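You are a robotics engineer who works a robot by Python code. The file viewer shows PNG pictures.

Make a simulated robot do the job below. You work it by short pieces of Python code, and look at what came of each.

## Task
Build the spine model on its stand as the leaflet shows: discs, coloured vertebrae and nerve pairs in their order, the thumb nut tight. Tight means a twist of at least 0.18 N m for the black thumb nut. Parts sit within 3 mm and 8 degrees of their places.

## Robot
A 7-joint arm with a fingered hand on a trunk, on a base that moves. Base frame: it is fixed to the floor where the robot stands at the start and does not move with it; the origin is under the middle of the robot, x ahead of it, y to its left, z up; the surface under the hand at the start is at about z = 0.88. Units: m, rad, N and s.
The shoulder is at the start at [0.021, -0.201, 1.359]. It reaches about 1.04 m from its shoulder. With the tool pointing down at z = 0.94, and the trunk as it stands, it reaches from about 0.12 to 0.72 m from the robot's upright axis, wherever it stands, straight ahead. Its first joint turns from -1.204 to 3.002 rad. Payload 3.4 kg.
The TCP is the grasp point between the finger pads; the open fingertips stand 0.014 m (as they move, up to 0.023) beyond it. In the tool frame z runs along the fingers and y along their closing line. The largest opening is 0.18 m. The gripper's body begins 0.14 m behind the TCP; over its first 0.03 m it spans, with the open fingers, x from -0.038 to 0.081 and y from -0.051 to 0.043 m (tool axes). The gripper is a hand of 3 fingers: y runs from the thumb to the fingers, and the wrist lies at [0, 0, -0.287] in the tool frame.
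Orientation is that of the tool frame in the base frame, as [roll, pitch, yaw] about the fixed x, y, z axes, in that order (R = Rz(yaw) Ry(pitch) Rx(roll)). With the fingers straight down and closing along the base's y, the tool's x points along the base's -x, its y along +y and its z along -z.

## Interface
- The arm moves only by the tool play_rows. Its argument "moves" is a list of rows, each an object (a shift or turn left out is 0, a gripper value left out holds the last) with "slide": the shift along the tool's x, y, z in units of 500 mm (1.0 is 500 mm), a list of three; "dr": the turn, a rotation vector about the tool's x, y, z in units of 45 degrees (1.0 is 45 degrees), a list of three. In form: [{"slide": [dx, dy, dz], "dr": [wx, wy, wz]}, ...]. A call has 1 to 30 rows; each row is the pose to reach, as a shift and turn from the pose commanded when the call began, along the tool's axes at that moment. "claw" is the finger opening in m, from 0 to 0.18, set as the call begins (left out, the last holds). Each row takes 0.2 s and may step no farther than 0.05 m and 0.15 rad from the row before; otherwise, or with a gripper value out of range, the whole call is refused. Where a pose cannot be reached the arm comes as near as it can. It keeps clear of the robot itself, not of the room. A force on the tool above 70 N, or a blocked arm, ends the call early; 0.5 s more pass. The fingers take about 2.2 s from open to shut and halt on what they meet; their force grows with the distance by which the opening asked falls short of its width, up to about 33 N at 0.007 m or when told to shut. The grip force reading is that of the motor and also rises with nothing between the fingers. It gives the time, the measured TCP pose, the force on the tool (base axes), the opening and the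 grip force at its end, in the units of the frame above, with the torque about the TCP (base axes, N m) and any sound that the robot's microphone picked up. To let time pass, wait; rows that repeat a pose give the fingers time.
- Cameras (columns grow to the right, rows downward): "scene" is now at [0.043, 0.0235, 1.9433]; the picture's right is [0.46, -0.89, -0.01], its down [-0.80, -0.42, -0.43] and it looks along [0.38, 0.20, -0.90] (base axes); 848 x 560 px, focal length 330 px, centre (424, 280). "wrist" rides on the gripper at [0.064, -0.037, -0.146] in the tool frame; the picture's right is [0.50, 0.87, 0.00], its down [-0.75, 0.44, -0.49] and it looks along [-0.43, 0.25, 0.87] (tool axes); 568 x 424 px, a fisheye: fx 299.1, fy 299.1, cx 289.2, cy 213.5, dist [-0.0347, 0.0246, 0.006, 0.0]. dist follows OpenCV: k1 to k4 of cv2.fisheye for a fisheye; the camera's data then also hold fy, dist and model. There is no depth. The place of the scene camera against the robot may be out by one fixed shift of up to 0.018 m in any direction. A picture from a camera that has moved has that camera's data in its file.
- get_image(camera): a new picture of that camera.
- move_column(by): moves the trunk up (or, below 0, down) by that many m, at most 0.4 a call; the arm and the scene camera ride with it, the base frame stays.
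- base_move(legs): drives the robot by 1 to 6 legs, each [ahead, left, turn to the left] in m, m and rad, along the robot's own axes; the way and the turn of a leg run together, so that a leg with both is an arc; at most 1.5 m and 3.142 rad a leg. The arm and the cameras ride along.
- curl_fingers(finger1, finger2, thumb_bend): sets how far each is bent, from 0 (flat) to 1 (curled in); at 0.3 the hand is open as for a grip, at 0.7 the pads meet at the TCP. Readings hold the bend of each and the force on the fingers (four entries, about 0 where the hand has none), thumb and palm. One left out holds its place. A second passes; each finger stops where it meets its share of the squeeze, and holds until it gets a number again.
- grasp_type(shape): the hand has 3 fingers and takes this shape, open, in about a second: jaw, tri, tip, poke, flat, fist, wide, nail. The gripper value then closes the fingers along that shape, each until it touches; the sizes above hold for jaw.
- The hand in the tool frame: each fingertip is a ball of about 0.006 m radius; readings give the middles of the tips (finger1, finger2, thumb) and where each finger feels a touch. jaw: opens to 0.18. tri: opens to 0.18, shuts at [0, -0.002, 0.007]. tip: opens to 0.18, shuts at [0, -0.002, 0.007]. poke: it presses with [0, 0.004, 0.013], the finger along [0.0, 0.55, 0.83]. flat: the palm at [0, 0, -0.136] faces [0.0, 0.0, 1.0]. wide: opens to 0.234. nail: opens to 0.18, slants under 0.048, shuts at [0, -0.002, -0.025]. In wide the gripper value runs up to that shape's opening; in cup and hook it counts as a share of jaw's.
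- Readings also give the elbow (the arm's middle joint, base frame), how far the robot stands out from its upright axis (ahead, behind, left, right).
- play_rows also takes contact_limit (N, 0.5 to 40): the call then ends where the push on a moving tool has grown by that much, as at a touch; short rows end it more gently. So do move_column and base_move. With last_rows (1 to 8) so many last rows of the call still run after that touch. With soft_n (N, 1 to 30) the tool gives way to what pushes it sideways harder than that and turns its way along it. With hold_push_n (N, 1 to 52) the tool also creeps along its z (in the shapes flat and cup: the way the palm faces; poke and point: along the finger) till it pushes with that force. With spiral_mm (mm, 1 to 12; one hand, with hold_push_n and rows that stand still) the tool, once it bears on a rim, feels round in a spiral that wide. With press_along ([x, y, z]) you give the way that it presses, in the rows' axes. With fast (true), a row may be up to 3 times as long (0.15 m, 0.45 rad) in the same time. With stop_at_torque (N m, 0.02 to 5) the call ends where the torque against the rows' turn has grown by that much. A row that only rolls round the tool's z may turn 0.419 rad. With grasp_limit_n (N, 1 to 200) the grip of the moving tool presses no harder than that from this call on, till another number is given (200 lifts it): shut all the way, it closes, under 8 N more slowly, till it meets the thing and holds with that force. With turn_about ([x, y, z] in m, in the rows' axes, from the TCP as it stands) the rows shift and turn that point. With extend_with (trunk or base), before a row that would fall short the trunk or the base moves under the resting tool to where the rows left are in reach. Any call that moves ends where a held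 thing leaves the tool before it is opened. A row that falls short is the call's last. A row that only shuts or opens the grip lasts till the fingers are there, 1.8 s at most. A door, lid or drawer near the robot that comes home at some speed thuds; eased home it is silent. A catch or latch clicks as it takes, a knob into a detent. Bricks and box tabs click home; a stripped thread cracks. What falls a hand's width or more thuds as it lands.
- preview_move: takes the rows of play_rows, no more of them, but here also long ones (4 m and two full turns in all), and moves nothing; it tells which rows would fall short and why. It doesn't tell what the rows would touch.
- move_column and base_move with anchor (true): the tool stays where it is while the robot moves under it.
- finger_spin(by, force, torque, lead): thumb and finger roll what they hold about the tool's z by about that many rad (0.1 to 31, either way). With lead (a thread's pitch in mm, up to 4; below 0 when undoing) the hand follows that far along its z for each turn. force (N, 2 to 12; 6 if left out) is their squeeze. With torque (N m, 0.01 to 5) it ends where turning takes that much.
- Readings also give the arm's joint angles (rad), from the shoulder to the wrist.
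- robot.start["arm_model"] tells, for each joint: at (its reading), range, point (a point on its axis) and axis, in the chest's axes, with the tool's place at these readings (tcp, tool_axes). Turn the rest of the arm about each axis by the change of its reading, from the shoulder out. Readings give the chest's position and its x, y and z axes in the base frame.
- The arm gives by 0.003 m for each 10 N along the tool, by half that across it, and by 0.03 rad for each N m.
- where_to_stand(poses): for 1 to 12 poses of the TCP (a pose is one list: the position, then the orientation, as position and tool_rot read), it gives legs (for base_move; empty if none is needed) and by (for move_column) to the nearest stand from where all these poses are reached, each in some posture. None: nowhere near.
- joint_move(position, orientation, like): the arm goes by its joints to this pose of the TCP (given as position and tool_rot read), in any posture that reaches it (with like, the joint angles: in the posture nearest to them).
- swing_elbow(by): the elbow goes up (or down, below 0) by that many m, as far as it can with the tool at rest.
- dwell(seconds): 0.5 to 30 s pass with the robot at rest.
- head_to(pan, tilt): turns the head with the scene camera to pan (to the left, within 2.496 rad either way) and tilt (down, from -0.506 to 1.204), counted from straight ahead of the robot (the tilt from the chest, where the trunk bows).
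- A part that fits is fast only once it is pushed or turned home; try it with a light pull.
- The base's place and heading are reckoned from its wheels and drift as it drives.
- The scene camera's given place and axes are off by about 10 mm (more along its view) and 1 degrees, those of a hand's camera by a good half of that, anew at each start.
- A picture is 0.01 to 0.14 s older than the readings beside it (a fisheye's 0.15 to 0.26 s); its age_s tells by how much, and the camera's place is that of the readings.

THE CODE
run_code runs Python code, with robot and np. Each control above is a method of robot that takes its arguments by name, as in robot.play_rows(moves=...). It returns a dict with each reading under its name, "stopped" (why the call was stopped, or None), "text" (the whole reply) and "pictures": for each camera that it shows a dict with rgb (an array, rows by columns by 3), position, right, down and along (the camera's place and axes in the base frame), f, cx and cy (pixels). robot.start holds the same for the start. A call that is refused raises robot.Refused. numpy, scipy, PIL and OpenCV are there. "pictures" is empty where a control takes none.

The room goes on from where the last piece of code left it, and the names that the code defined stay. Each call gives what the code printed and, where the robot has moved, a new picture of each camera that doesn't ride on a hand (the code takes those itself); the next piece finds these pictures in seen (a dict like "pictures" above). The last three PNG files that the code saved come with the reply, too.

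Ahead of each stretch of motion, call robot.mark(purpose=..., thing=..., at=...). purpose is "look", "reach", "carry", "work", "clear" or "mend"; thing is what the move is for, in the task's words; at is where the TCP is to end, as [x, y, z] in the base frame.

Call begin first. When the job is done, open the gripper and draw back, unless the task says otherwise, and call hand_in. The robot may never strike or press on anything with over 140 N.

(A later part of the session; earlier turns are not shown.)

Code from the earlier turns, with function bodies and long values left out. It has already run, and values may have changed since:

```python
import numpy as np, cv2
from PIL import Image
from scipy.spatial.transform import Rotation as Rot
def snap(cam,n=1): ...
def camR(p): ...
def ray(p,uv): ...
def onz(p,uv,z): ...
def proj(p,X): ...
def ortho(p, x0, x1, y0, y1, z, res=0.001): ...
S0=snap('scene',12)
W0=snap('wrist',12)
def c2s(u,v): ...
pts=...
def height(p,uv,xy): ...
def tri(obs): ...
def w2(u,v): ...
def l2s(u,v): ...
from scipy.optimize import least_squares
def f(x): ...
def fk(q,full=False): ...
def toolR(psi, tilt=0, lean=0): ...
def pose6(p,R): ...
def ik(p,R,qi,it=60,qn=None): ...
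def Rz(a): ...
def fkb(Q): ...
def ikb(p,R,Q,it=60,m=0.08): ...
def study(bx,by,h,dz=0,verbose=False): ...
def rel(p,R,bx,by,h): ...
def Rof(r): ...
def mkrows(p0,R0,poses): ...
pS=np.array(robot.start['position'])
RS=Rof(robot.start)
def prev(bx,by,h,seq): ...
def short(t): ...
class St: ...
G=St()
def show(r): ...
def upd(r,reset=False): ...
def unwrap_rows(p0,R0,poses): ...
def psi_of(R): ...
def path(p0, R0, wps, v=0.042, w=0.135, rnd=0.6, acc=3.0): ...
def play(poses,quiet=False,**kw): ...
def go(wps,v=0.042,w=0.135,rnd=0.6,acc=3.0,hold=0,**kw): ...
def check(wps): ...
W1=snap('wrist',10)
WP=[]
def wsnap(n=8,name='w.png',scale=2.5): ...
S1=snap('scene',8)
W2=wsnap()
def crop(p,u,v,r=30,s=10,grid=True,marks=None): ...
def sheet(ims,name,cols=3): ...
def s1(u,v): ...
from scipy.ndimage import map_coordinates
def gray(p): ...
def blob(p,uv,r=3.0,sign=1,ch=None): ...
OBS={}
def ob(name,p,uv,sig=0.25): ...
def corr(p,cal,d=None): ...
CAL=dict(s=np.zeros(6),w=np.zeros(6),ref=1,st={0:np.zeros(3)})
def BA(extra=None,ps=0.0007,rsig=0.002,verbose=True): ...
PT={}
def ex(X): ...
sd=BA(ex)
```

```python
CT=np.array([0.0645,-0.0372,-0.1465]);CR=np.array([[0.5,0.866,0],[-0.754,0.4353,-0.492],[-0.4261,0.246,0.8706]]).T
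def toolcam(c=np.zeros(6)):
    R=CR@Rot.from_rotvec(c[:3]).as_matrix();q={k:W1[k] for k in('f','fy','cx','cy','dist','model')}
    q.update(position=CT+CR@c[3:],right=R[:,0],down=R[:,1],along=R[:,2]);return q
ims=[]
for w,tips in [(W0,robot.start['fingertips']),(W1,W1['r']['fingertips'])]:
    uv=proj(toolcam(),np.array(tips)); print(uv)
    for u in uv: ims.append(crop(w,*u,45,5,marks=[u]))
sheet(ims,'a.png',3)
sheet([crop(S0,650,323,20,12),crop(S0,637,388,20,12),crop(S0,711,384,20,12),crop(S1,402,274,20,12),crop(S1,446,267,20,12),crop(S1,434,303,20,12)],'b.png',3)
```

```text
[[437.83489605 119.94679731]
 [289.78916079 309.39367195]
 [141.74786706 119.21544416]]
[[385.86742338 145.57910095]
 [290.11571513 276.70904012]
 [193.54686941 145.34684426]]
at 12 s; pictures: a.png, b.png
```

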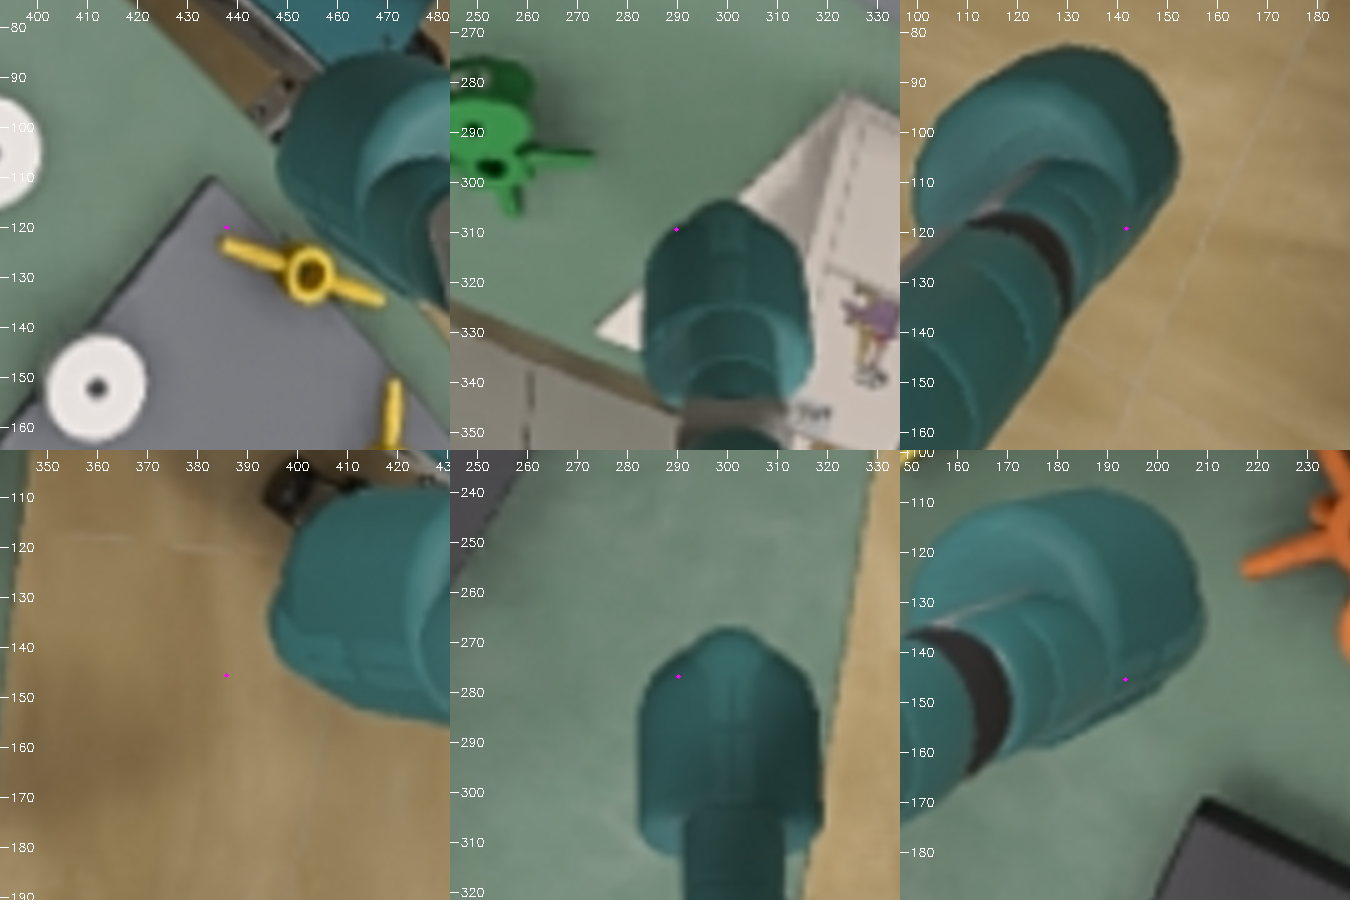

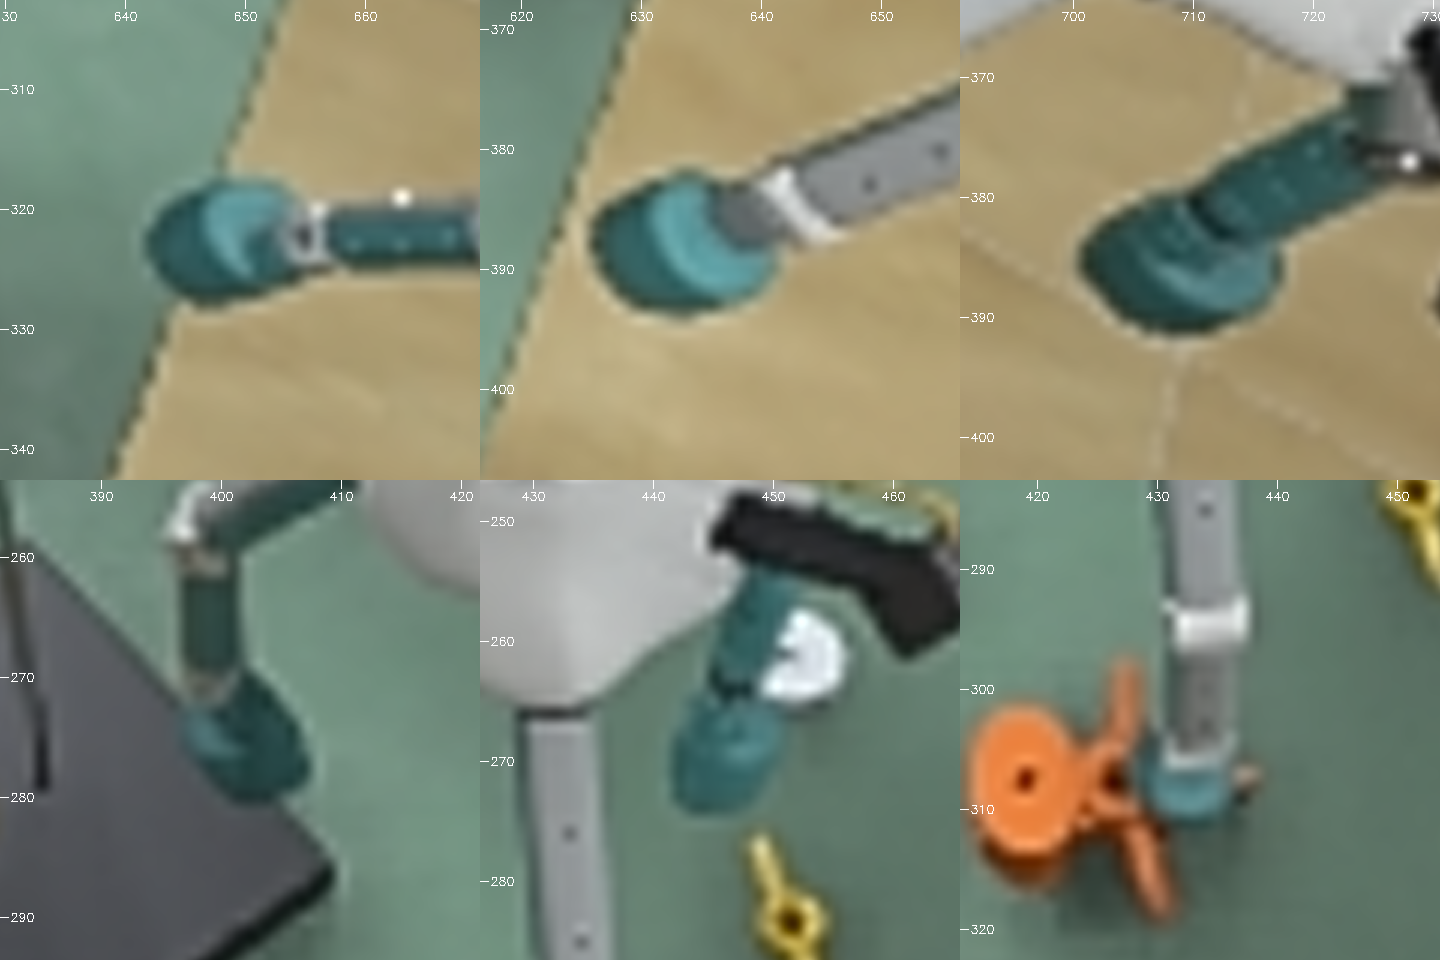

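```python
TIPO=[(np.array(robot.start['fingertips']),np.array([[458,106.5],[299.7,311.2],[142.4,104.5]])),(np.array(W1['r']['fingertips']),np.array([[405.1,133],[300.3,275.7],[199.2,133.5]]))]
def tipres(c): return np.concatenate([(proj(toolcam(c),X)-uv).ravel() for X,uv in TIPO])/1.0
r=least_squares(lambda c:np.r_[tipres(c),c/([.009]*3+[.006,.006,.012])],np.zeros(6)); print(r.x.round(4),r.fun.round(1))
def BA(extra=None,ps=0.0007,rsig=0.002,verbose=True):
    names=[k for k in OBS if len(OBS[k])>=2]
    pics=[];
    for k in names:
        for o in OBS[k]:
            if not any(o[0] is q for q in pics): pics.append(o[0])
    idx=[[ (i,o[1],o[2]) for i,k in enumerate(names) for o in OBS[k] if o[0] is p] for p in pics]
    II=[(np.array([i[0] for i in I]),np.array([i[1] for i in I]),np.array([i[2] for i in I])[:,None]) for I in idx]
    X0=np.array([PT[k] if k in PT else tri([(corr(o[0],CAL),o[1]) for o in OBS[k]])[0] for k in names])
    sts=sorted(CAL['st']);n0=12+3*len(sts);n1=n0+6*len(pics)
    def unpack(x): return dict(s=x[:6],w=x[6:12],ref=CAL['ref'],st={s:x[12+3*i:15+3*i] for i,s in enumerate(sts)}),x[n0:n1].reshape(-1,6),x[n1:].reshape(-1,3)
    def f(x,parts=False):
        cal,D,X=unpack(x);res=[]
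        for p,d,I in zip(pics,D,II):
            e=((np.atleast_2d(proj(corr(p,cal,d),X[I[0]]))-I[1])/I[2]).ravel()
            res.append(e if parts else e/(1+(e/3)**2)**.25)
        if parts: return res
        res+=[cal['s']/([.018]*3+[.012,.012,.02]),cal['w']/([.009]*3+[.006,.006,.012]),x[12:n0]/.02,(D/([rsig]*3+[ps]*3)).ravel(),tipres(cal['w'])]
        if extra: res.append(extra(dict(zip(names,X))))
        return np.concatenate(res)
    x0=np.r_[CAL['s'],CAL['w'],np.concatenate([CAL['st'][s] for s in sts]),np.concatenate([p.get('d',np.zeros(6)) for p in pics]),X0.ravel()]
    r=least_squares(f,x0,x_scale=0.003,max_nfev=15)
    cal,D,X=unpack(r.x);CAL.update(cal)
    for p,d in zip(pics,D): p['d']=d
    PT.update(zip(names,X))
    cov=np.linalg.inv(r.jac.T@r.jac);sd=np.sqrt(np.diag(cov))
    if verbose:
        print('cost',r.cost,'n',len(r.fun),'s',cal['s'].round(4),'\nw',cal['w'].round(4),'+-',sd[6:12].round(4),cal['st'],'\ntips',tipres(cal['w']).round(1))
        for p,d,rr,I in zip(pics,D,f(r.x,True),idx): print(p['kind'],(d*1000).round(1),'rms %.2f'%rr.std(),[names[I[j//2][0]] for j in np.where(abs(rr)>3)[0]])
    return dict(zip(names,sd[n1:].reshape(-1,3)))
sd=BA(ex)
for k in PT: print(k,PT[k].round(4),(sd[k]*1000).round(1))
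```

```text
[ 0.0043 -0.0035  0.0035 -0.0062  0.0044  0.0132] [-0.   0.8  0.2 -0.5 -0.1  0.4 -0.2  0.5  0.9 -0.1 -0.9 -1.1  0.5 -0.4
  0.4 -1.   0.7  1.1]
cost 30.829651849028995 n 266 s [ 0.0219  0.0191 -0.0199  0.0088  0.0059 -0.0151] 
w [-0.0001 -0.0037  0.0042 -0.0062  0.0036  0.0132] +- [0.0025 0.0029 0.0024 0.0006 0.0005 0.0005] {0: array([-0.004602  , -0.00282814, -0.01078463])} 
tips [ 0.1  0.7  0.3 -0.9 -0.3  0.6 -0.1  0.5  1.  -0.3 -1.  -0.9]
s [ 0.1 -0.4 -0.2 -0.  -0.1  0.2] rms 0.44 []
s [-0.3  0.   0.3  0.   0.  -0.2] rms 0.39 []
w [ 0.4  0.7 -0.5 -0.  -0.1  0.4] rms 0.52 []
w [ 0.2 -0.2  0.3 -0.   0.1 -0.3] rms 0.46 []
w [-0.3 -0.3 -0.1  0.   0.  -0.1] rms 0.31 []
sac [0.3706 0.2864 0.9398] [1.  0.9 2.5]
org [0.5043 0.3813 0.9051] [1.  1.3 3.5]
pink [0.5361 0.1514 0.9162] [3.7 1.3 7.5]
blue [0.4759 0.0031 0.9148] [1.6 2.  2.8]
red [ 0.6487 -0.1381  0.9153] [2.3 2.5 2.8]
purp [ 0.541  -0.2385  0.9153] [2.  2.8 2.6]
green [ 0.7847 -0.3293  0.9067] [3.5 3.3 3.4]
d1 [0.7415 0.3234 0.8912] [2.6 1.5 3.1]
d2 [0.6353 0.1168 0.8973] [2.  1.5 2.9]
d3 [ 0.5212 -0.1167  0.8966] [1.8 2.3 2.8]
d4 [ 0.4087 -0.2243  0.897 ] [1.9 2.7 2.6]
d5 [ 0.3662 -0.2971  0.8906] [2.1 3.1 2.7]
d6 [ 0.6662 -0.3833  0.892 ] [2.7 3.5 2.9]
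n1 [0.6454 0.298  0.889 ] [2.8 1.3 5.7]
n2 [0.4031 0.1224 0.8961] [1.2 1.5 3.1]
n3 [ 0.3678 -0.1048  0.8983] [1.8 2.4 2.9]
n4 [ 0.3339 -0.1833  0.8987] [1.9 2.6 2.8]
n5 [ 0.4443 -0.3192  0.892 ] [2.1 3.2 2.9]
sacR [0.3978 0.2793 0.9338] [0.9 0.9 2.6]
orgR [0.5154 0.3554 0.9006] [1.1 1.3 4.5]
cordtip [0.5572 0.5531 1.172 ] [1.3 2.4 1.4]
rodtip [0.5813 0.5387 1.1905] [1.5 2.4 1.5]
rodbase [0.5815 0.5385 0.8999] [1.6 2.4 3.2]
cordbase [0.5573 0.5533 0.9   ] [1.5 2.5 3.2]
pA [0.4756 0.5107 0.9   ] [1.3 2.3 3.2]
pB [0.581  0.4419 0.8999] [1.6 1.9 3.2]
pC [0.6657 0.5769 0.9   ] [2.3 3.  3.3]
pD [0.5581 0.6429 0.8999] [1.8 3.3 3.2]
mA [0.3693 0.1909 0.8847] [1.2 1.3 2.9]
mB [0.7055 0.1585 0.8847] [2.2 1.6 2.9]
tA [0.4149 0.9092 0.8815] [2.4 4.8 3. ]
at 12 s; pictures: none, as the robot has not moved
```

```python
def cc(p): return corr(p,CAL,p.get('d'))
S=PT['sac']
print(check([((.372,.288,1.0),toolR(195)),((.372,.286,.935),toolR(195)),((.40,.32,1.1),toolR(215)),((.48,.42,1.27),toolR(290)),((.5815,.5386,1.27),toolR(359)),((.5815,.5386,1.06),toolR(359)),((.5815,.5386,1.06),toolR(359,21,-31)),((.5815,.5386,.945),toolR(359,21,-31))]))
robot.mark(purpose='reach',thing='sacrum',at=[0.372,0.286,0.937])
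go([((.385,.30,1.05),toolR(215)),((.372,.288,.995),toolR(195.5))],hold=1,claw=0.10)
W3=wsnap(); W3['kind']='w';W3['st']=1
print(G.r['text'])
```

```text
every row is in reach
t 16.0 p [0.3694, 0.2885, 0.9955] psi 195.3 z [-0.0037 -0.0016 -1.    ] F [-0.5, 0.7, 0.6] T [0.03, -0.01, 0.03] gap 0.0994 0.0 stop None
time_s: 16.0
position: [0.3694, 0.2885, 0.9955]
tool_rot: [-3.141, -0.004, -2.875]
ft_force: [-0.5, 0.7, 0.6]
wrist_torque: [0.03, -0.01, 0.03]
finger_gap: 0.0994
finger_force: 0.0
shape: jaw
bend: [0.48, 0.48, 0.48]
finger forces: [0.0, 0.0, 0.0, 0.1, 0.0, 0.0]
fingertips: [[0.0475, 0.0277, 0.0078], [-0.0489, 0.0276, 0.0073], [0.0001, -0.0559, 0.0061]]
joint angles: [-0.557, 1.279, 0.459, 2.37, -1.833, 1.667, 2.957]
elbow: [0.4259, -0.0572, 1.258]
joints allow a turn about the tool's z of: [0.175, -5.934]
trunk travel left (down, up): [-0.464, 0.079]
robot x, y, heading: [-0.0567, 0.2534, 1.008]
stands out: [0.346, 0.285, 0.259, 0.663]
chest position: [-0.0454, 0.2487, 1.3583]
chest axes: [[0.5309, 0.8474, -0.0042], [-0.8474, 0.531, 0.0057], [0.007, 0.0005, 1.0]]
head pan, tilt: [-0.719, 1.051]
at 16 s; pictures: scene, w.png
```

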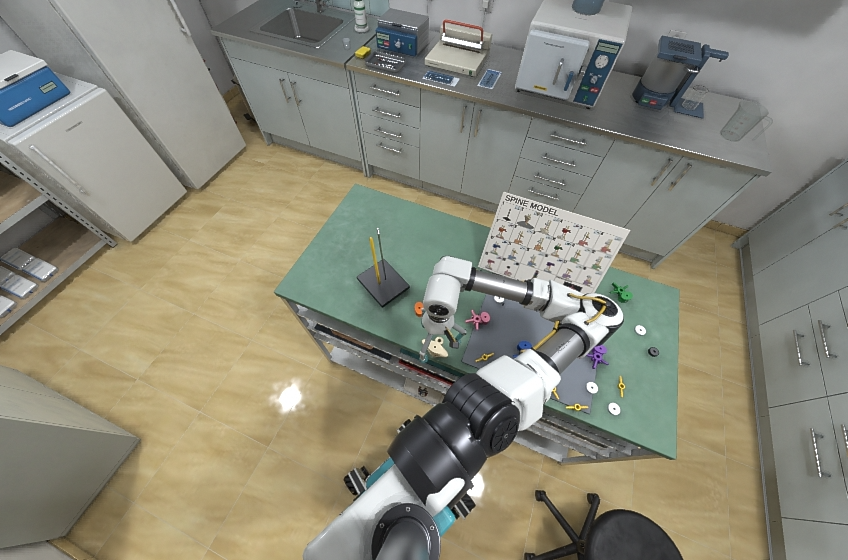

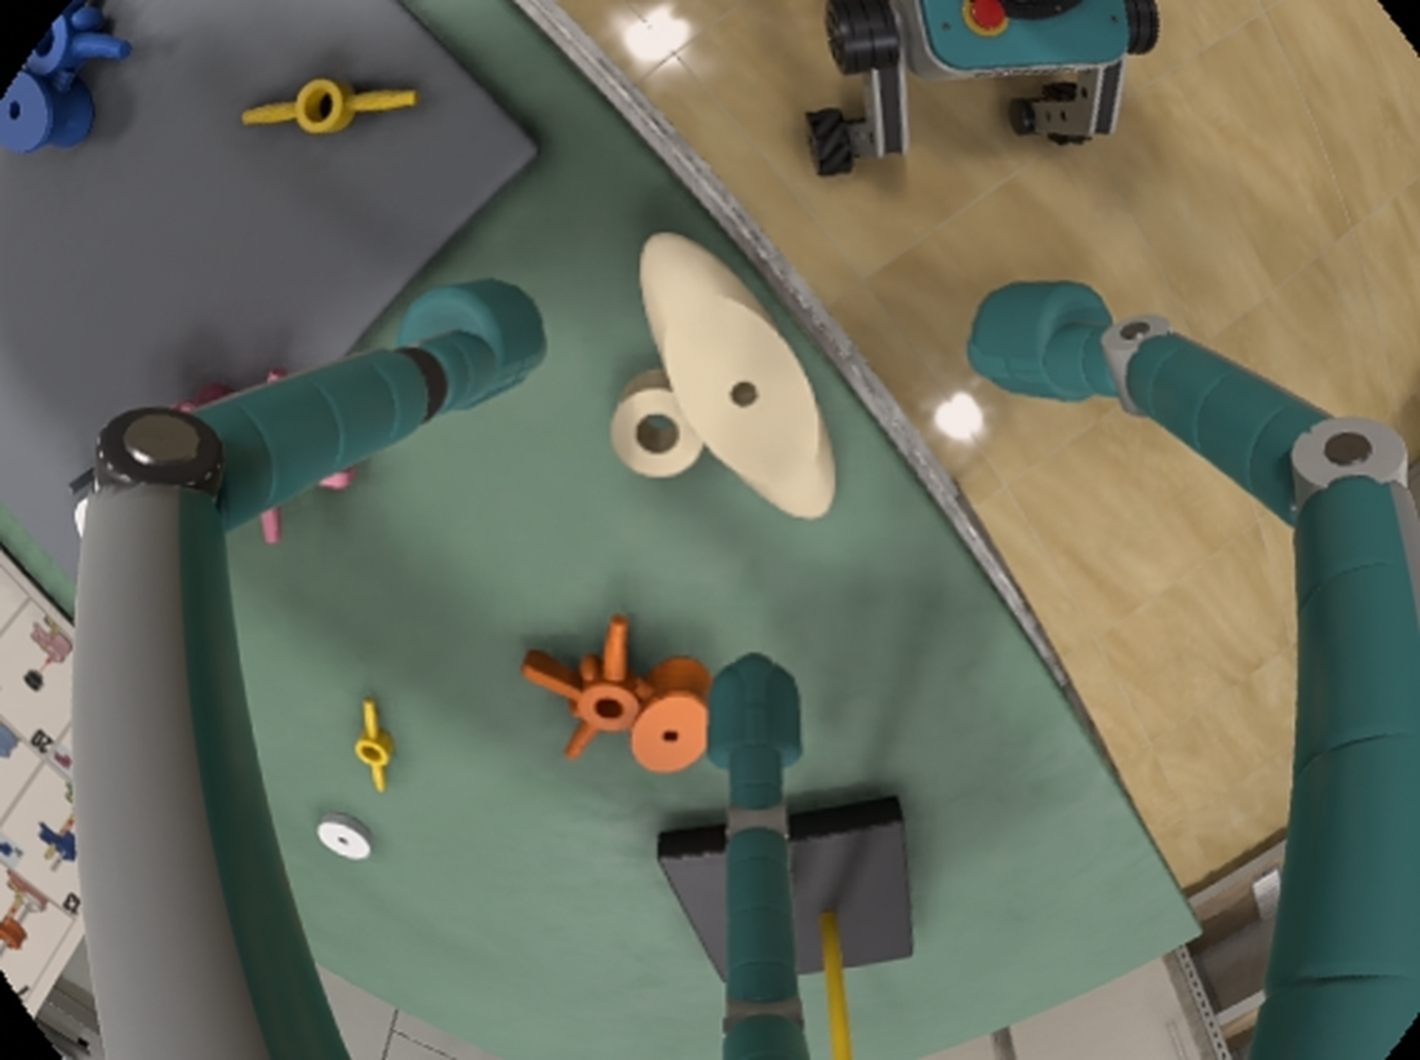

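```python
ob('sac',W3,blob(W3,w2(743,394),8),.15)
ob('org',W3,blob(W3,w2(670,736),5),.2);ob('orgR',W3,blob(W3,w2(609,708),8),.3)
ob('sacR',W3,w2(657,433),.4);ob('d1',W3,blob(W3,w2(343,840),3),.3);ob('n1',W3,w2(372,752),.5);ob('n2',W3,w2(319,107),.5)
ob('blue',W3,blob(W3,w2(14,109),4.5),.3);ob('mA',W3,w2(536,151),.7);ob('tA',W3,w2(1203,933),.7)
ob('pA',W3,w2(903,822),.9);ob('pB',W3,w2(658,859),.8);ob('pD',W3,w2(912,955),.7);ob('cordbase',W3,w2(828,915),.7)
TIPO.append((np.array([[.0483,.0279,.007],[-.0483,.0279,.007],[0,-.0558,.007]]),np.array([w2(968,342),w2(754,653),w2(546,340)])+[[10.8,0],[0,9],[-10.8,0]]))
sd=BA(ex)
for k in ['sac','sacR','org','orgR','rodtip','cordtip','rodbase','cordbase','d1','n1','n2','mA','tA']: print(k,PT[k].round(4),(sd[k]*1000).round(1))
def oview(p,c,half=0.06,res=0.0002,marks=(),circles=(),lines=()):
    im=ortho(p,c[0]-half,c[0]+half,c[1]-half,c[1]+half,c[2],res).copy()
    px=lambda X:(int(round((c[1]+half-X[1])/res)),int(round((c[0]+half-X[0])/res)))
    for k in range(-int(half*100),int(half*100)+1):
        a=px([c[0]+k*.01,c[1]+k*.01]);cv2.line(im,(a[0],0),(a[0],10 if k else 25),(255,255,255));cv2.line(im,(0,a[1]),(10 if k else 25,a[1]),(255,255,255))
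    for m in marks: cv2.drawMarker(im,px(m),(255,0,255),cv2.MARKER_CROSS,10)
    for m,r in circles: cv2.circle(im,px(m),int(round(r/res)),(255,0,255),1,cv2.LINE_AA)
    for a,b in lines: cv2.line(im,px(a),px(b),(255,0,255),1,cv2.LINE_AA)
    return im
S=PT['sac']
sheet([oview(cc(w),S-[0,0,.006],marks=[S,PT['sacR']]) for w in (W1,W2,W3)]+[crop(W3,295,150,75,4)],'a.png',2)
sheet([crop(W3,250,280,50,7),crop(W3,130,45,50,7),crop(W3,145,315,50,7),crop(W3,40,40,50,7)],'b.png',2)
```

```text
cost 43.81599265941878 n 306 s [ 0.0213  0.0201 -0.0189  0.0089  0.0047 -0.011 ] 
w [-0.0005 -0.0046  0.0045 -0.0063  0.0037  0.0137] +- [0.0021 0.0021 0.0021 0.0004 0.0004 0.0005] {0: array([-0.0041763 ,  0.00088488, -0.01118297])} 
tips [ 0.9  0.3  0.7 -0.8 -0.4  0.2  0.6  0.1  1.4 -0.3 -0.9 -1.3 -1.1  1.3
 -0.3 -1.5 -0.4  1.6]
s [-1.  -0.3 -0.5 -0.1 -0.2  0.4] rms 0.47 []
s [ 0.7 -0.2  0.6  0.1  0.1 -0.4] rms 0.40 []
w [ 0.7  0.5 -2.   0.   0.1  0.3] rms 0.61 []
w [ 0.2 -0.5 -0.8  0.2  0.2  0.1] rms 0.51 []
w [ 0.7 -0.5  2.4 -0.4 -0.4 -0.2] rms 0.41 []
w [-0.8  0.2 -0.5  0.1  0.2 -0.3] rms 0.27 []
sac [0.3718 0.2872 0.9431] [0.6 0.6 1.4]
sacR [0.3987 0.28   0.9364] [0.6 0.6 1.5]
org [0.5045 0.3811 0.9082] [0.8 0.9 1.5]
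orgR [0.5156 0.3555 0.9027] [0.8 0.8 1.6]
rodtip [0.5815 0.5377 1.191 ] [1.3 1.8 1.2]
cordtip [0.5575 0.552  1.1728] [1.1 1.8 1.1]
rodbase [0.5817 0.5374 0.9024] [1.3 1.7 1.9]
cordbase [0.5578 0.5521 0.9025] [1.3 1.8 1.9]
d1 [0.7422 0.3232 0.891 ] [1.8 1.2 2. ]
n1 [0.6448 0.2981 0.8913] [1.4 1.  2.2]
n2 [0.4037 0.1241 0.8993] [0.8 1.1 2. ]
mA [0.3705 0.1926 0.8871] [0.8 0.9 2.1]
tA [0.4162 0.9067 0.8839] [1.9 3.8 2.3]
at 16 s; pictures: a.png, b.png
```

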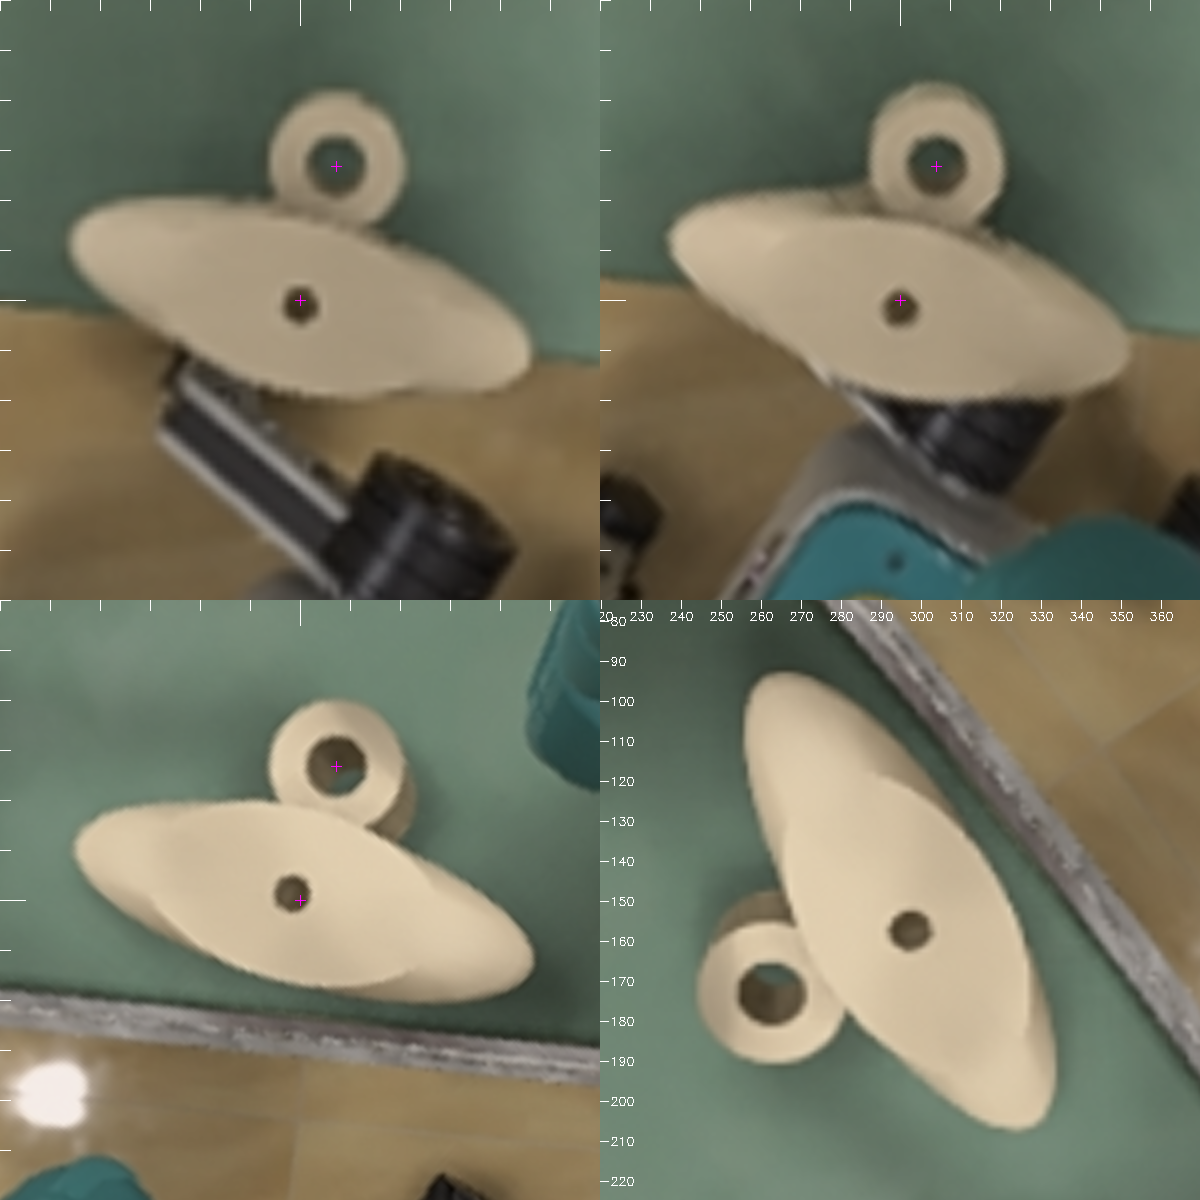

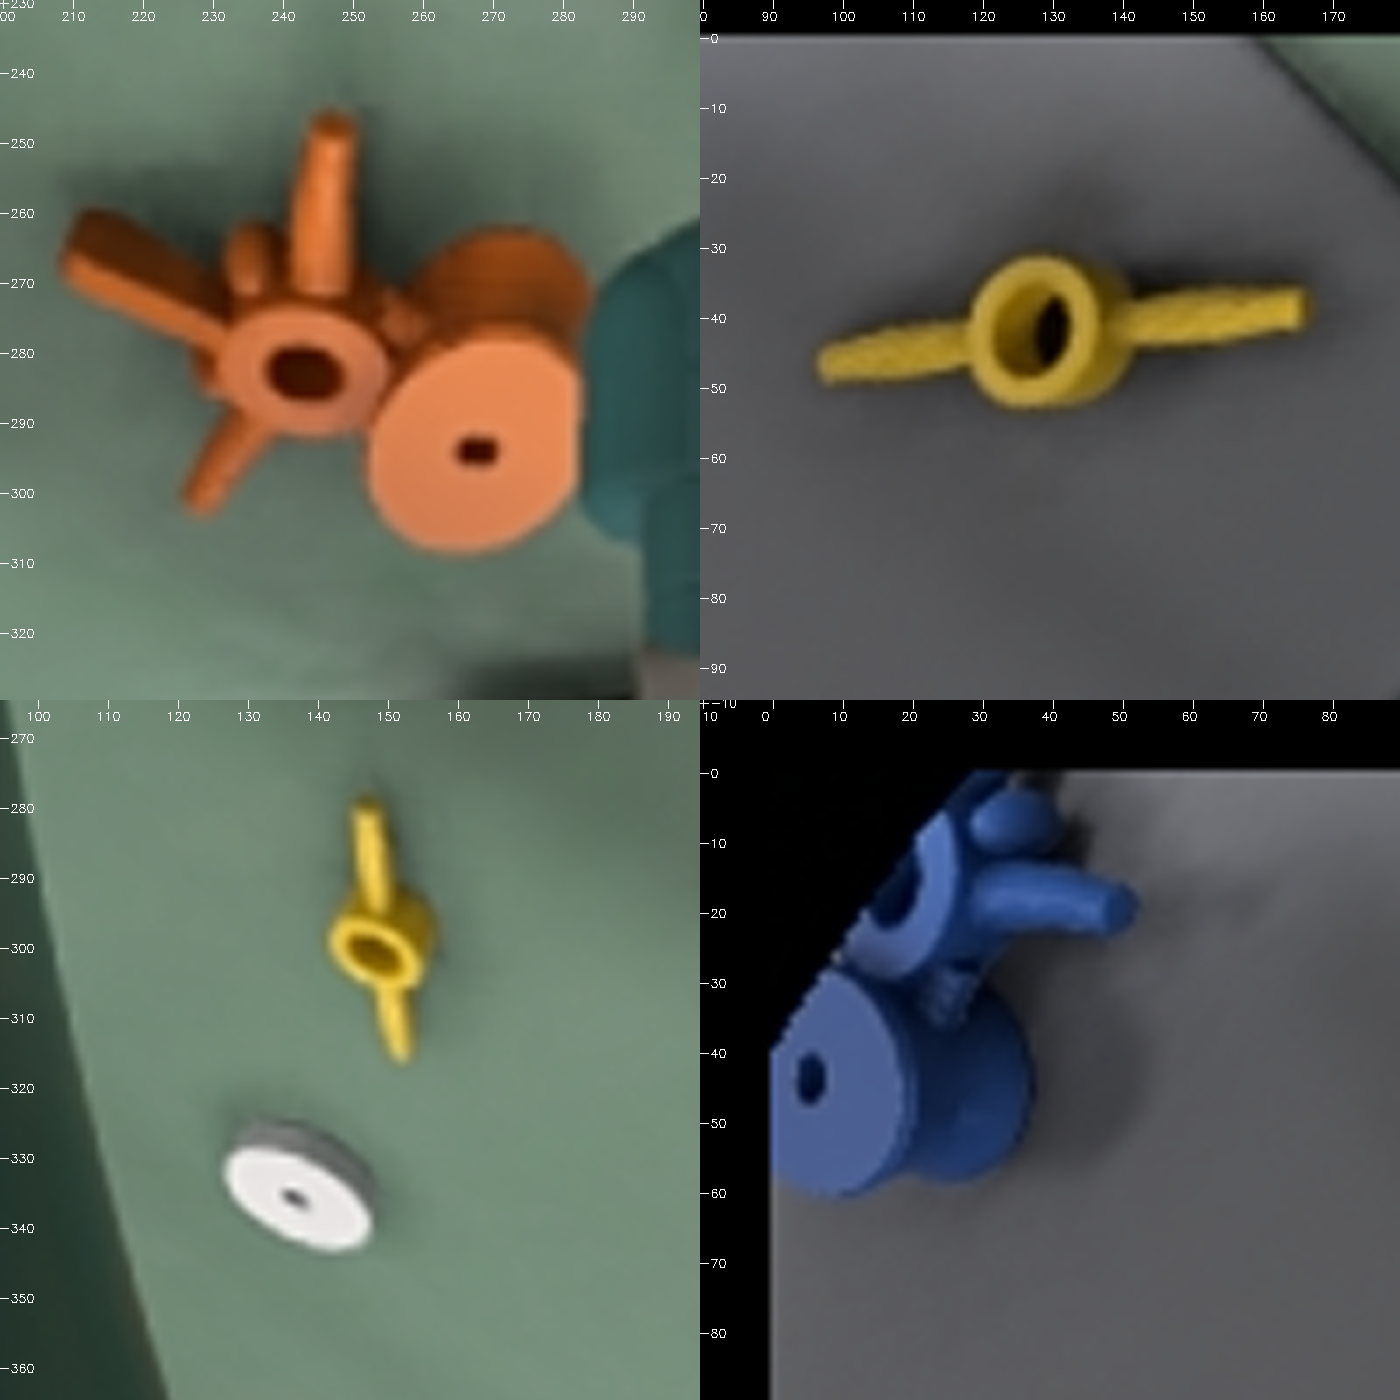

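```python
def tcp_cam(p):
    R=camR(p)@CR0.T; return np.array(p['position'])-R@CT,R
U,_,Vt=np.linalg.svd(CR);CR0=U@Vt
for w in (W0,W1,W2,W3):
    print((w['R'].T@(np.array(w['position'])-w['P'])).round(4),Rot.from_matrix(CR0.T@w['R'].T@camR(w)).as_rotvec().round(4))
def resync(p,k=1.0):
    # take the mean of the two pose readings as the pose now commanded
    P,R=tcp_cam(p);P=(P+p['P'])/2;R=Rot.from_matrix([R,p['R']]).mean().as_matrix()
    print('cmd-meas',((G.pc-P)*1000).round(1),(Rot.from_matrix(G.Rc@R.T).as_rotvec()*1000).round(1))
    G.pc=G.pc+k*(P-G.pc);G.Rc=Rot.from_rotvec(k*Rot.from_matrix(R@G.Rc.T).as_rotvec()).as_matrix()@G.Rc
resync(W3)
def u(deg): return np.array([np.cos(np.radians(deg)),np.sin(np.radians(deg)),0])
def brg(v): return np.degrees(np.arctan2(v[1],v[0]))
post=brg(PT['sacR']-PT['sac']);print(post)
g=PT['sac']+0.005*u(post);g[2]=0.938
go([(g+[0,0,.02],toolR(post+210)),(g,toolR(post+210))],v=0.02,claw=0.085,hold=1)
r=play([(G.pc,G.Rc)],claw=0.0,grasp_limit_n=8)
print(r['text'])
W4=wsnap();W4['kind']='w';W4['st']=1
```

```text
[ 0.0641 -0.0384 -0.1464] [-0.0023  0.0031  0.0018]
[ 0.0653 -0.0359 -0.1473] [ 0.0012  0.0009 -0.0017]
[ 0.0661 -0.0372 -0.1474] [-0.0024 -0.003   0.0017]
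[ 0.0628 -0.0375 -0.147 ] [-0.003   0.0002 -0.0008]
cmd-meas [ 1.6 -0.7 -0.9] [ 0.7 -2.6  3.5]
-15.067820238239404
t 17.5 p [0.3762, 0.2851, 0.9372] psi 195.3 z [-0.0037 -0.0016 -1.    ] F [0.3, 0.2, 0.5] T [0.0, 0.01, -0.01] gap 0.084 0.1 stop None
t 19.9 p [0.3762, 0.2851, 0.9368] psi 195.3 z [-0.0018 -0.0011 -1.    ] F [-0.5, -1.0, -0.7] T [0.0, 0.01, 0.03] gap 0.0391 5.2 stop None
time_s: 19.9
position: [0.3762, 0.2851, 0.9368]
tool_rot: [-3.141, -0.002, -2.875]
ft_force: [-0.5, -1.0, -0.7]
mean force: [0.0, -0.11, 0.11]
wrist_torque: [0.0, 0.01, 0.03]
finger_gap: 0.0391
finger_force: 5.2
shape: jaw
bend: [0.61, 0.62, 0.61]
finger forces: [6.6, 3.4, 0.0, 0.0, 4.1, 0.0]
fingertips: [[0.0244, 0.0138, 0.0078], [-0.0215, 0.0129, 0.0061], [0.0001, -0.0244, 0.0077]]
touch: [[0.0198, 0.0124, 0.007], [-0.0174, 0.0131, 0.0068], [0.0032, -0.0215, 0.0068]]
joint angles: [-0.567, 1.229, 0.321, 2.307, -1.97, 1.567, 2.899]
elbow: [0.4154, -0.0657, 1.2431]
joints allow a turn about the tool's z of: [0.349, -5.934]
trunk travel left (down, up): [-0.464, 0.079]
robot x, y, heading: [-0.0566, 0.2534, 1.008]
stands out: [0.34, 0.285, 0.259, 0.657]
chest position: [-0.0454, 0.2486, 1.3583]
chest axes: [[0.5309, 0.8474, -0.0041], [-0.8474, 0.531, 0.0057], [0.0071, 0.0005, 1.0]]
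head pan, tilt: [-0.719, 1.051]
at 20 s; pictures: scene, w.png
```

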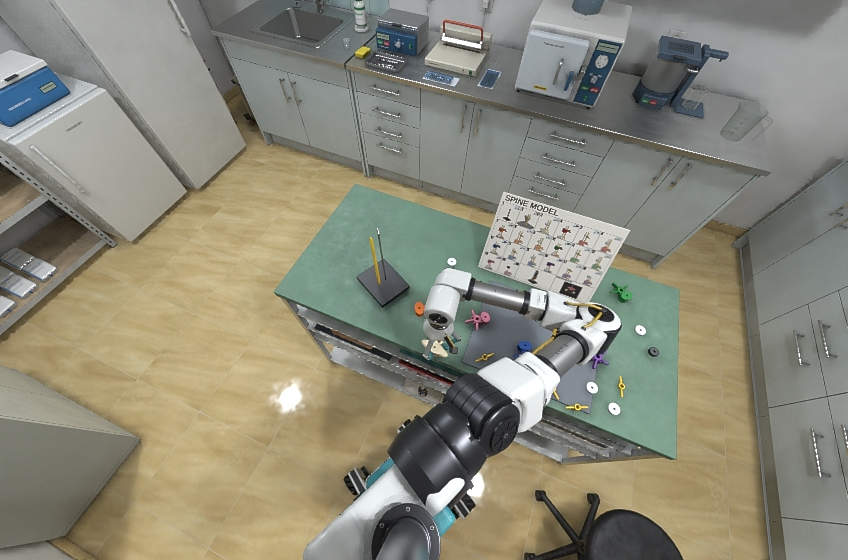

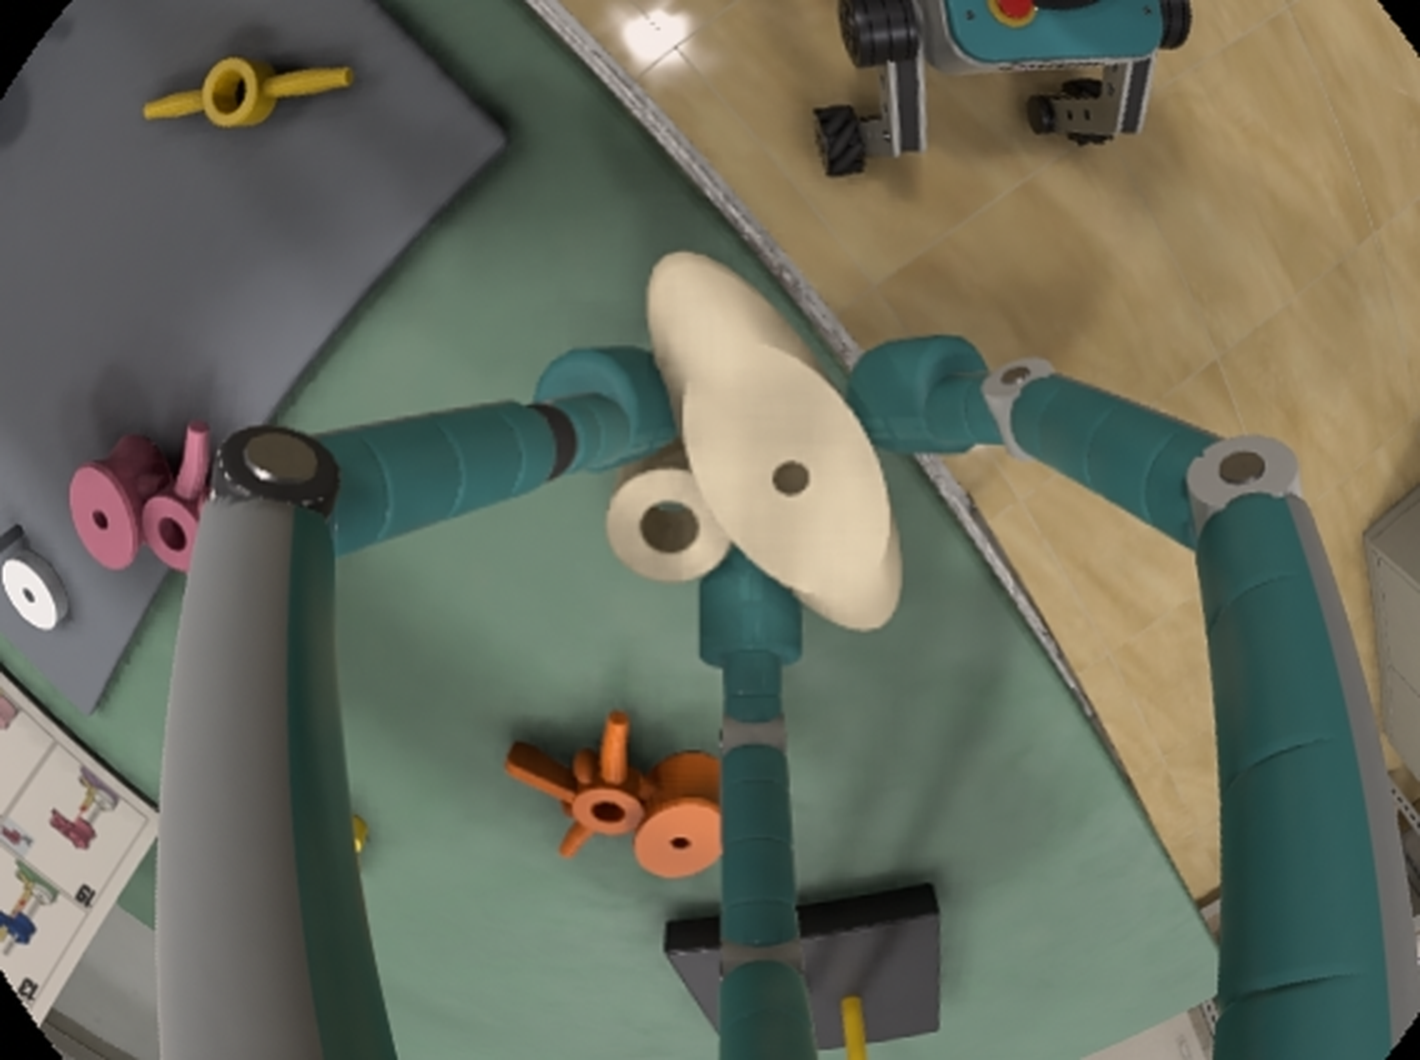

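```python
print(proj(cc(W4),np.array([PT['sac'],PT['sacR'],PT['org']])),blob(W4,w2(791,478),11),blob(W4,w2(669,527),17),blob(W4,w2(680,842),5))
robot.mark(purpose='carry',thing='sacrum',at=[0.58,0.54,1.27])
wp=[(G.pc+[0.005,0,.05],G.Rc),((.42,.32,1.12),toolR(235)),((.49,.42,1.27),toolR(300))]
print(check(wp))
go(wp,hold=1)
W5=wsnap();W5['kind']='w';W5['st']=1
print(blob(W5,w2(791,478),11),blob(W5,w2(669,527),17))
print(G.r['text'])
sheet([crop(W4,300,178,85,4),crop(W5,300,178,85,4)],'a.png',2)
```

```text
[[314.74795372 193.4983742 ]
 [266.73269658 211.85018073]
 [272.53290179 338.04386291]] [315.85618193 190.88010635] [267.08771222 210.58350247] [271.64109984 336.76867651]
every row is in reach
t 24.5 p [0.4904, 0.4208, 1.2697] psi 300.1 z [ 0.0067  0.0016 -1.    ] F [-0.2, 0.5, -0.7] T [0.0, -0.02, -0.02] gap 0.0399 7.6 stop None
[318.87654315 189.77691332] [271.5385822  212.70254569]
time_s: 24.5
position: [0.4904, 0.4208, 1.2697]
tool_rot: [-3.135, -0.002, -1.045]
ft_force: [-0.2, 0.5, -0.7]
wrist_torque: [0.0, -0.02, -0.02]
finger_gap: 0.0399
finger_force: 7.6
shape: jaw
bend: [0.6, 0.63, 0.61]
finger forces: [9.8, 5.2, 0.1, 0.1, 5.5, 0.1]
fingertips: [[0.0244, 0.0138, 0.0078], [-0.0197, 0.0128, 0.0058], [-0.0006, -0.0249, 0.0058]]
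touch: [[0.0211, 0.0122, 0.0068], [-0.0159, 0.0147, 0.0062], [0.0035, -0.0215, 0.0046]]
joint angles: [-0.496, 1.995, 0.744, 1.735, -1.183, 1.7, 0.923]
elbow: [0.4721, 0.0697, 1.501]
joints allow a turn about the tool's z of: [2.094, -3.84]
trunk travel left (down, up): [-0.464, 0.079]
robot x, y, heading: [-0.0566, 0.2534, 1.008]
stands out: [0.507, 0.284, 0.259, 0.631]
chest position: [-0.0453, 0.2495, 1.3573]
chest axes: [[0.5309, 0.8474, -0.0053], [-0.8474, 0.5309, 0.0058], [0.0077, 0.0014, 1.0]]
head pan, tilt: [-0.719, 1.051]
at 25 s; pictures: scene, w.png, a.png
```

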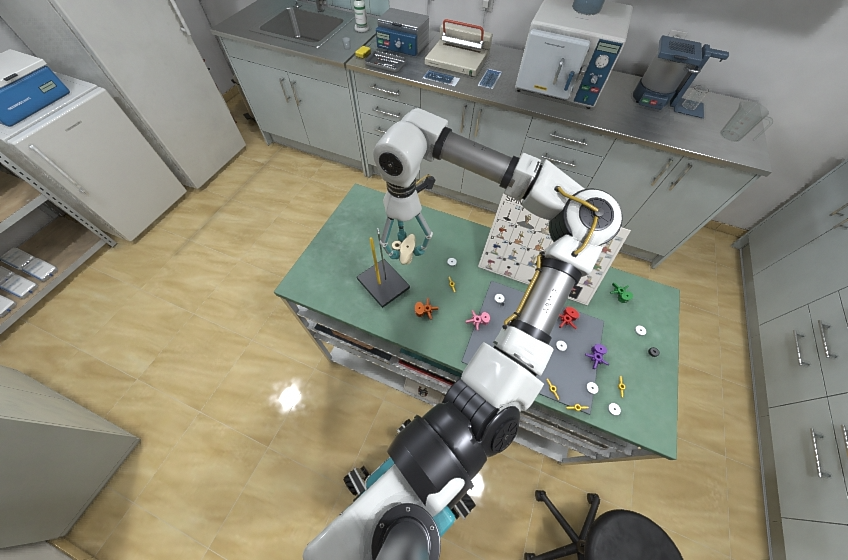

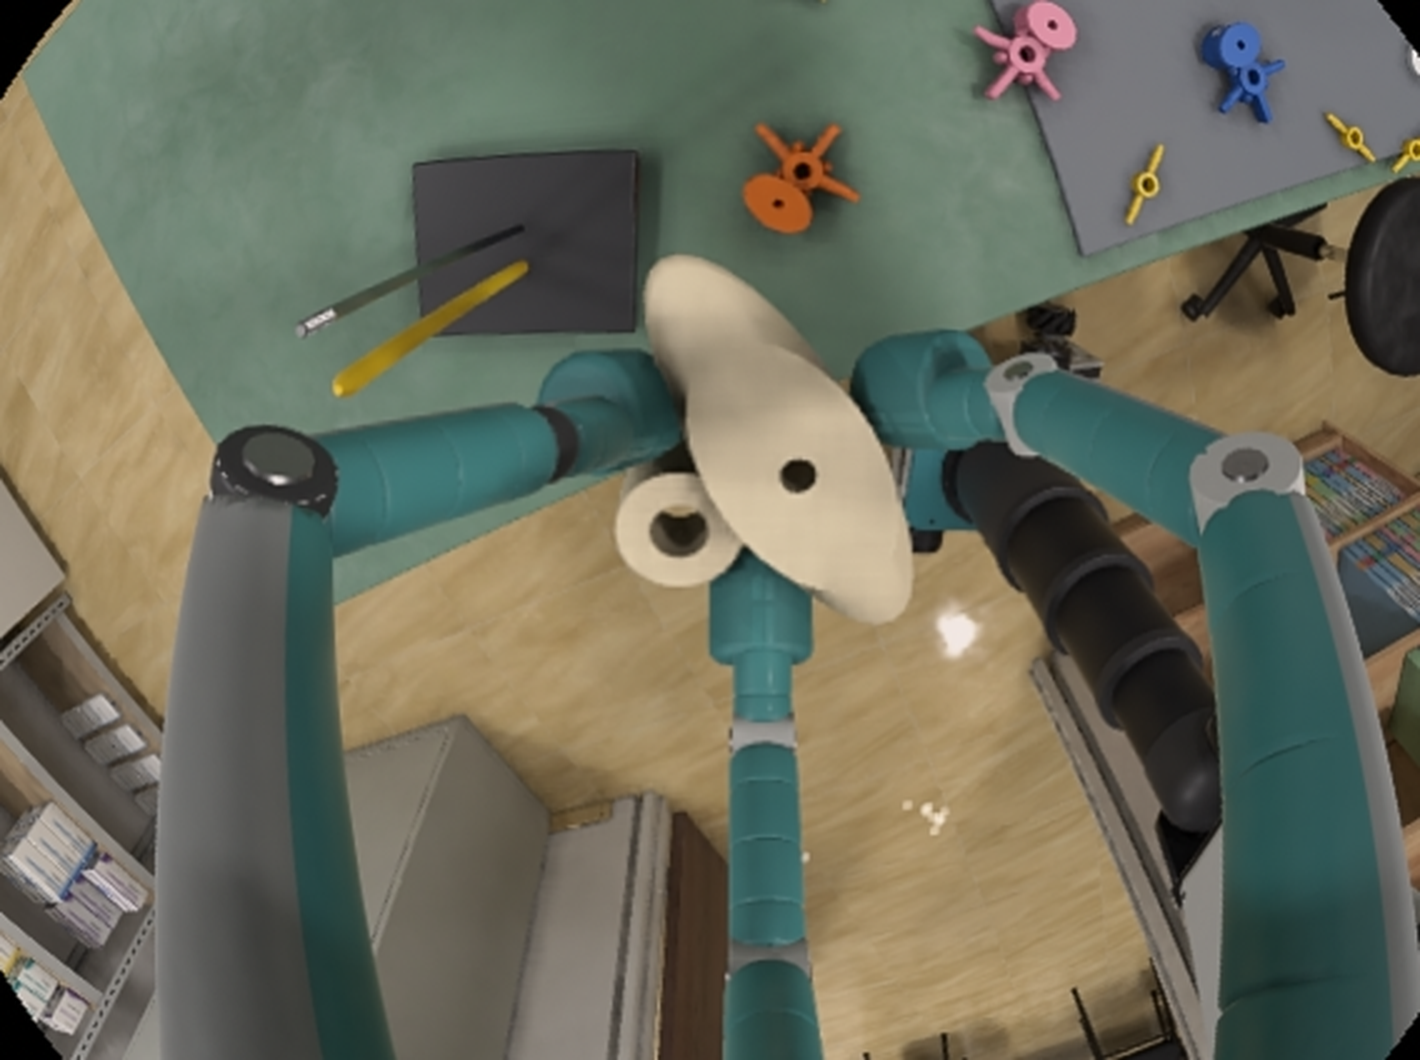

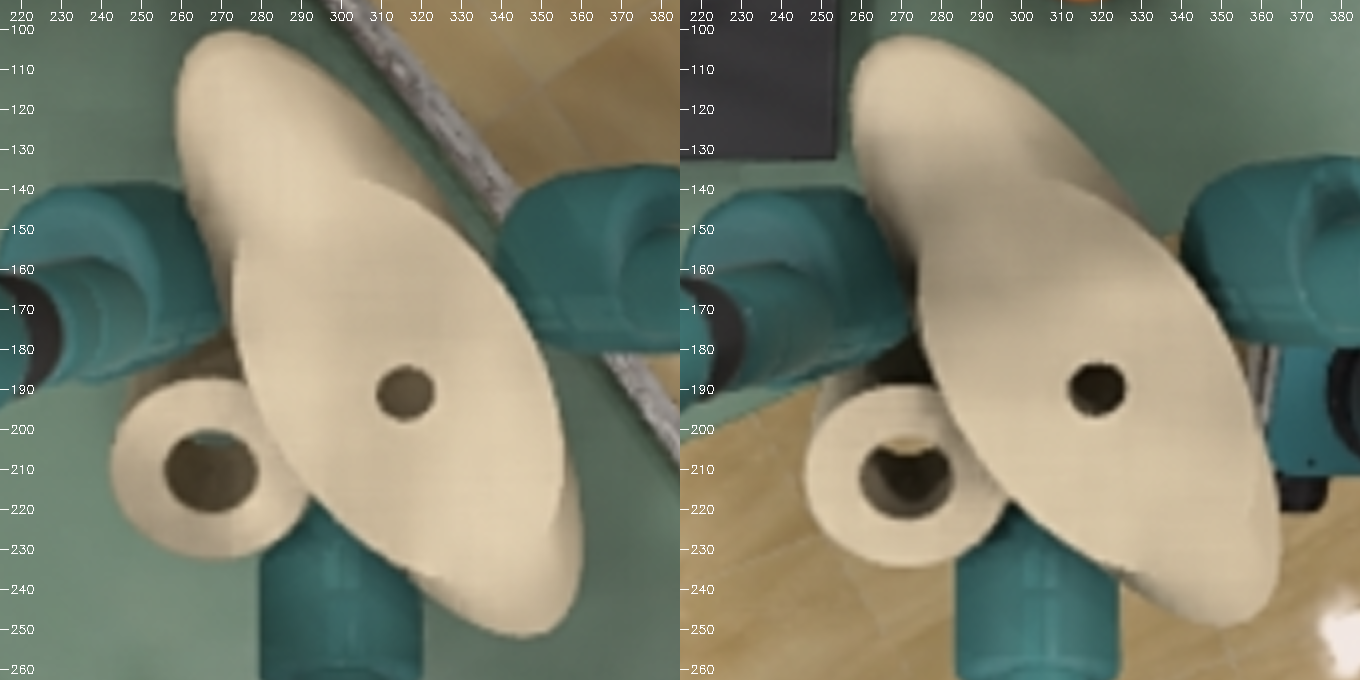

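```python
sheet([crop(W5,125,135,25,14),crop(W5,140,150,25,14),crop(W5,210,98,25,14),crop(W1,180,358,25,14)],'a.png',2)
ob('org',W4,blob(W4,w2(680,842),5),.2);ob('orgR',W4,blob(W4,w2(607,811),8),.3);ob('pink',W4,blob(W4,w2(101,520),5),.3);ob('d2',W4,blob(W4,w2(29,595),3.5),.3);ob('n2',W4,w2(229,93),.5);ob('mA',W4,w2(505,142),.7);ob('mB',W4,w2(92,712),.7)
ob('pA',W4,w2(938,910),.9);ob('pB',W4,w2(666,950),.8);ob('pD',W4,w2(938,1027),.7);ob('cordbase',W4,w2(852,1000),.7)
ob('org',W5,blob(W5,w2(778,204),4),.2);ob('orgR',W5,blob(W5,w2(802,171),6),.25);ob('pink',W5,blob(W5,w2(1052,25),4),.2);ob('blue',W5,blob(W5,w2(1241,45),3.5),.25);ob('n2',W5,w2(1147,184),.4);ob('n3',W5,w2(1354,139),.5);ob('mA',W5,w2(1084,255),.6)
ob('pA',W5,w2(634,331),.5);ob('pB',W5,w2(637,151),.5);ob('pC',W5,w2(414,164),.5)
print(proj(cc(W5),np.array([PT['rodtip'],PT['cordtip'],PT['rodbase'],PT['cordbase']])))
```

```text
[[117.90319617 131.77518458]
 [132.76670137 156.21079938]
 [206.98349073  90.84513395]
 [207.57580379 106.62911701]]
at 25 s; pictures: a.png
```

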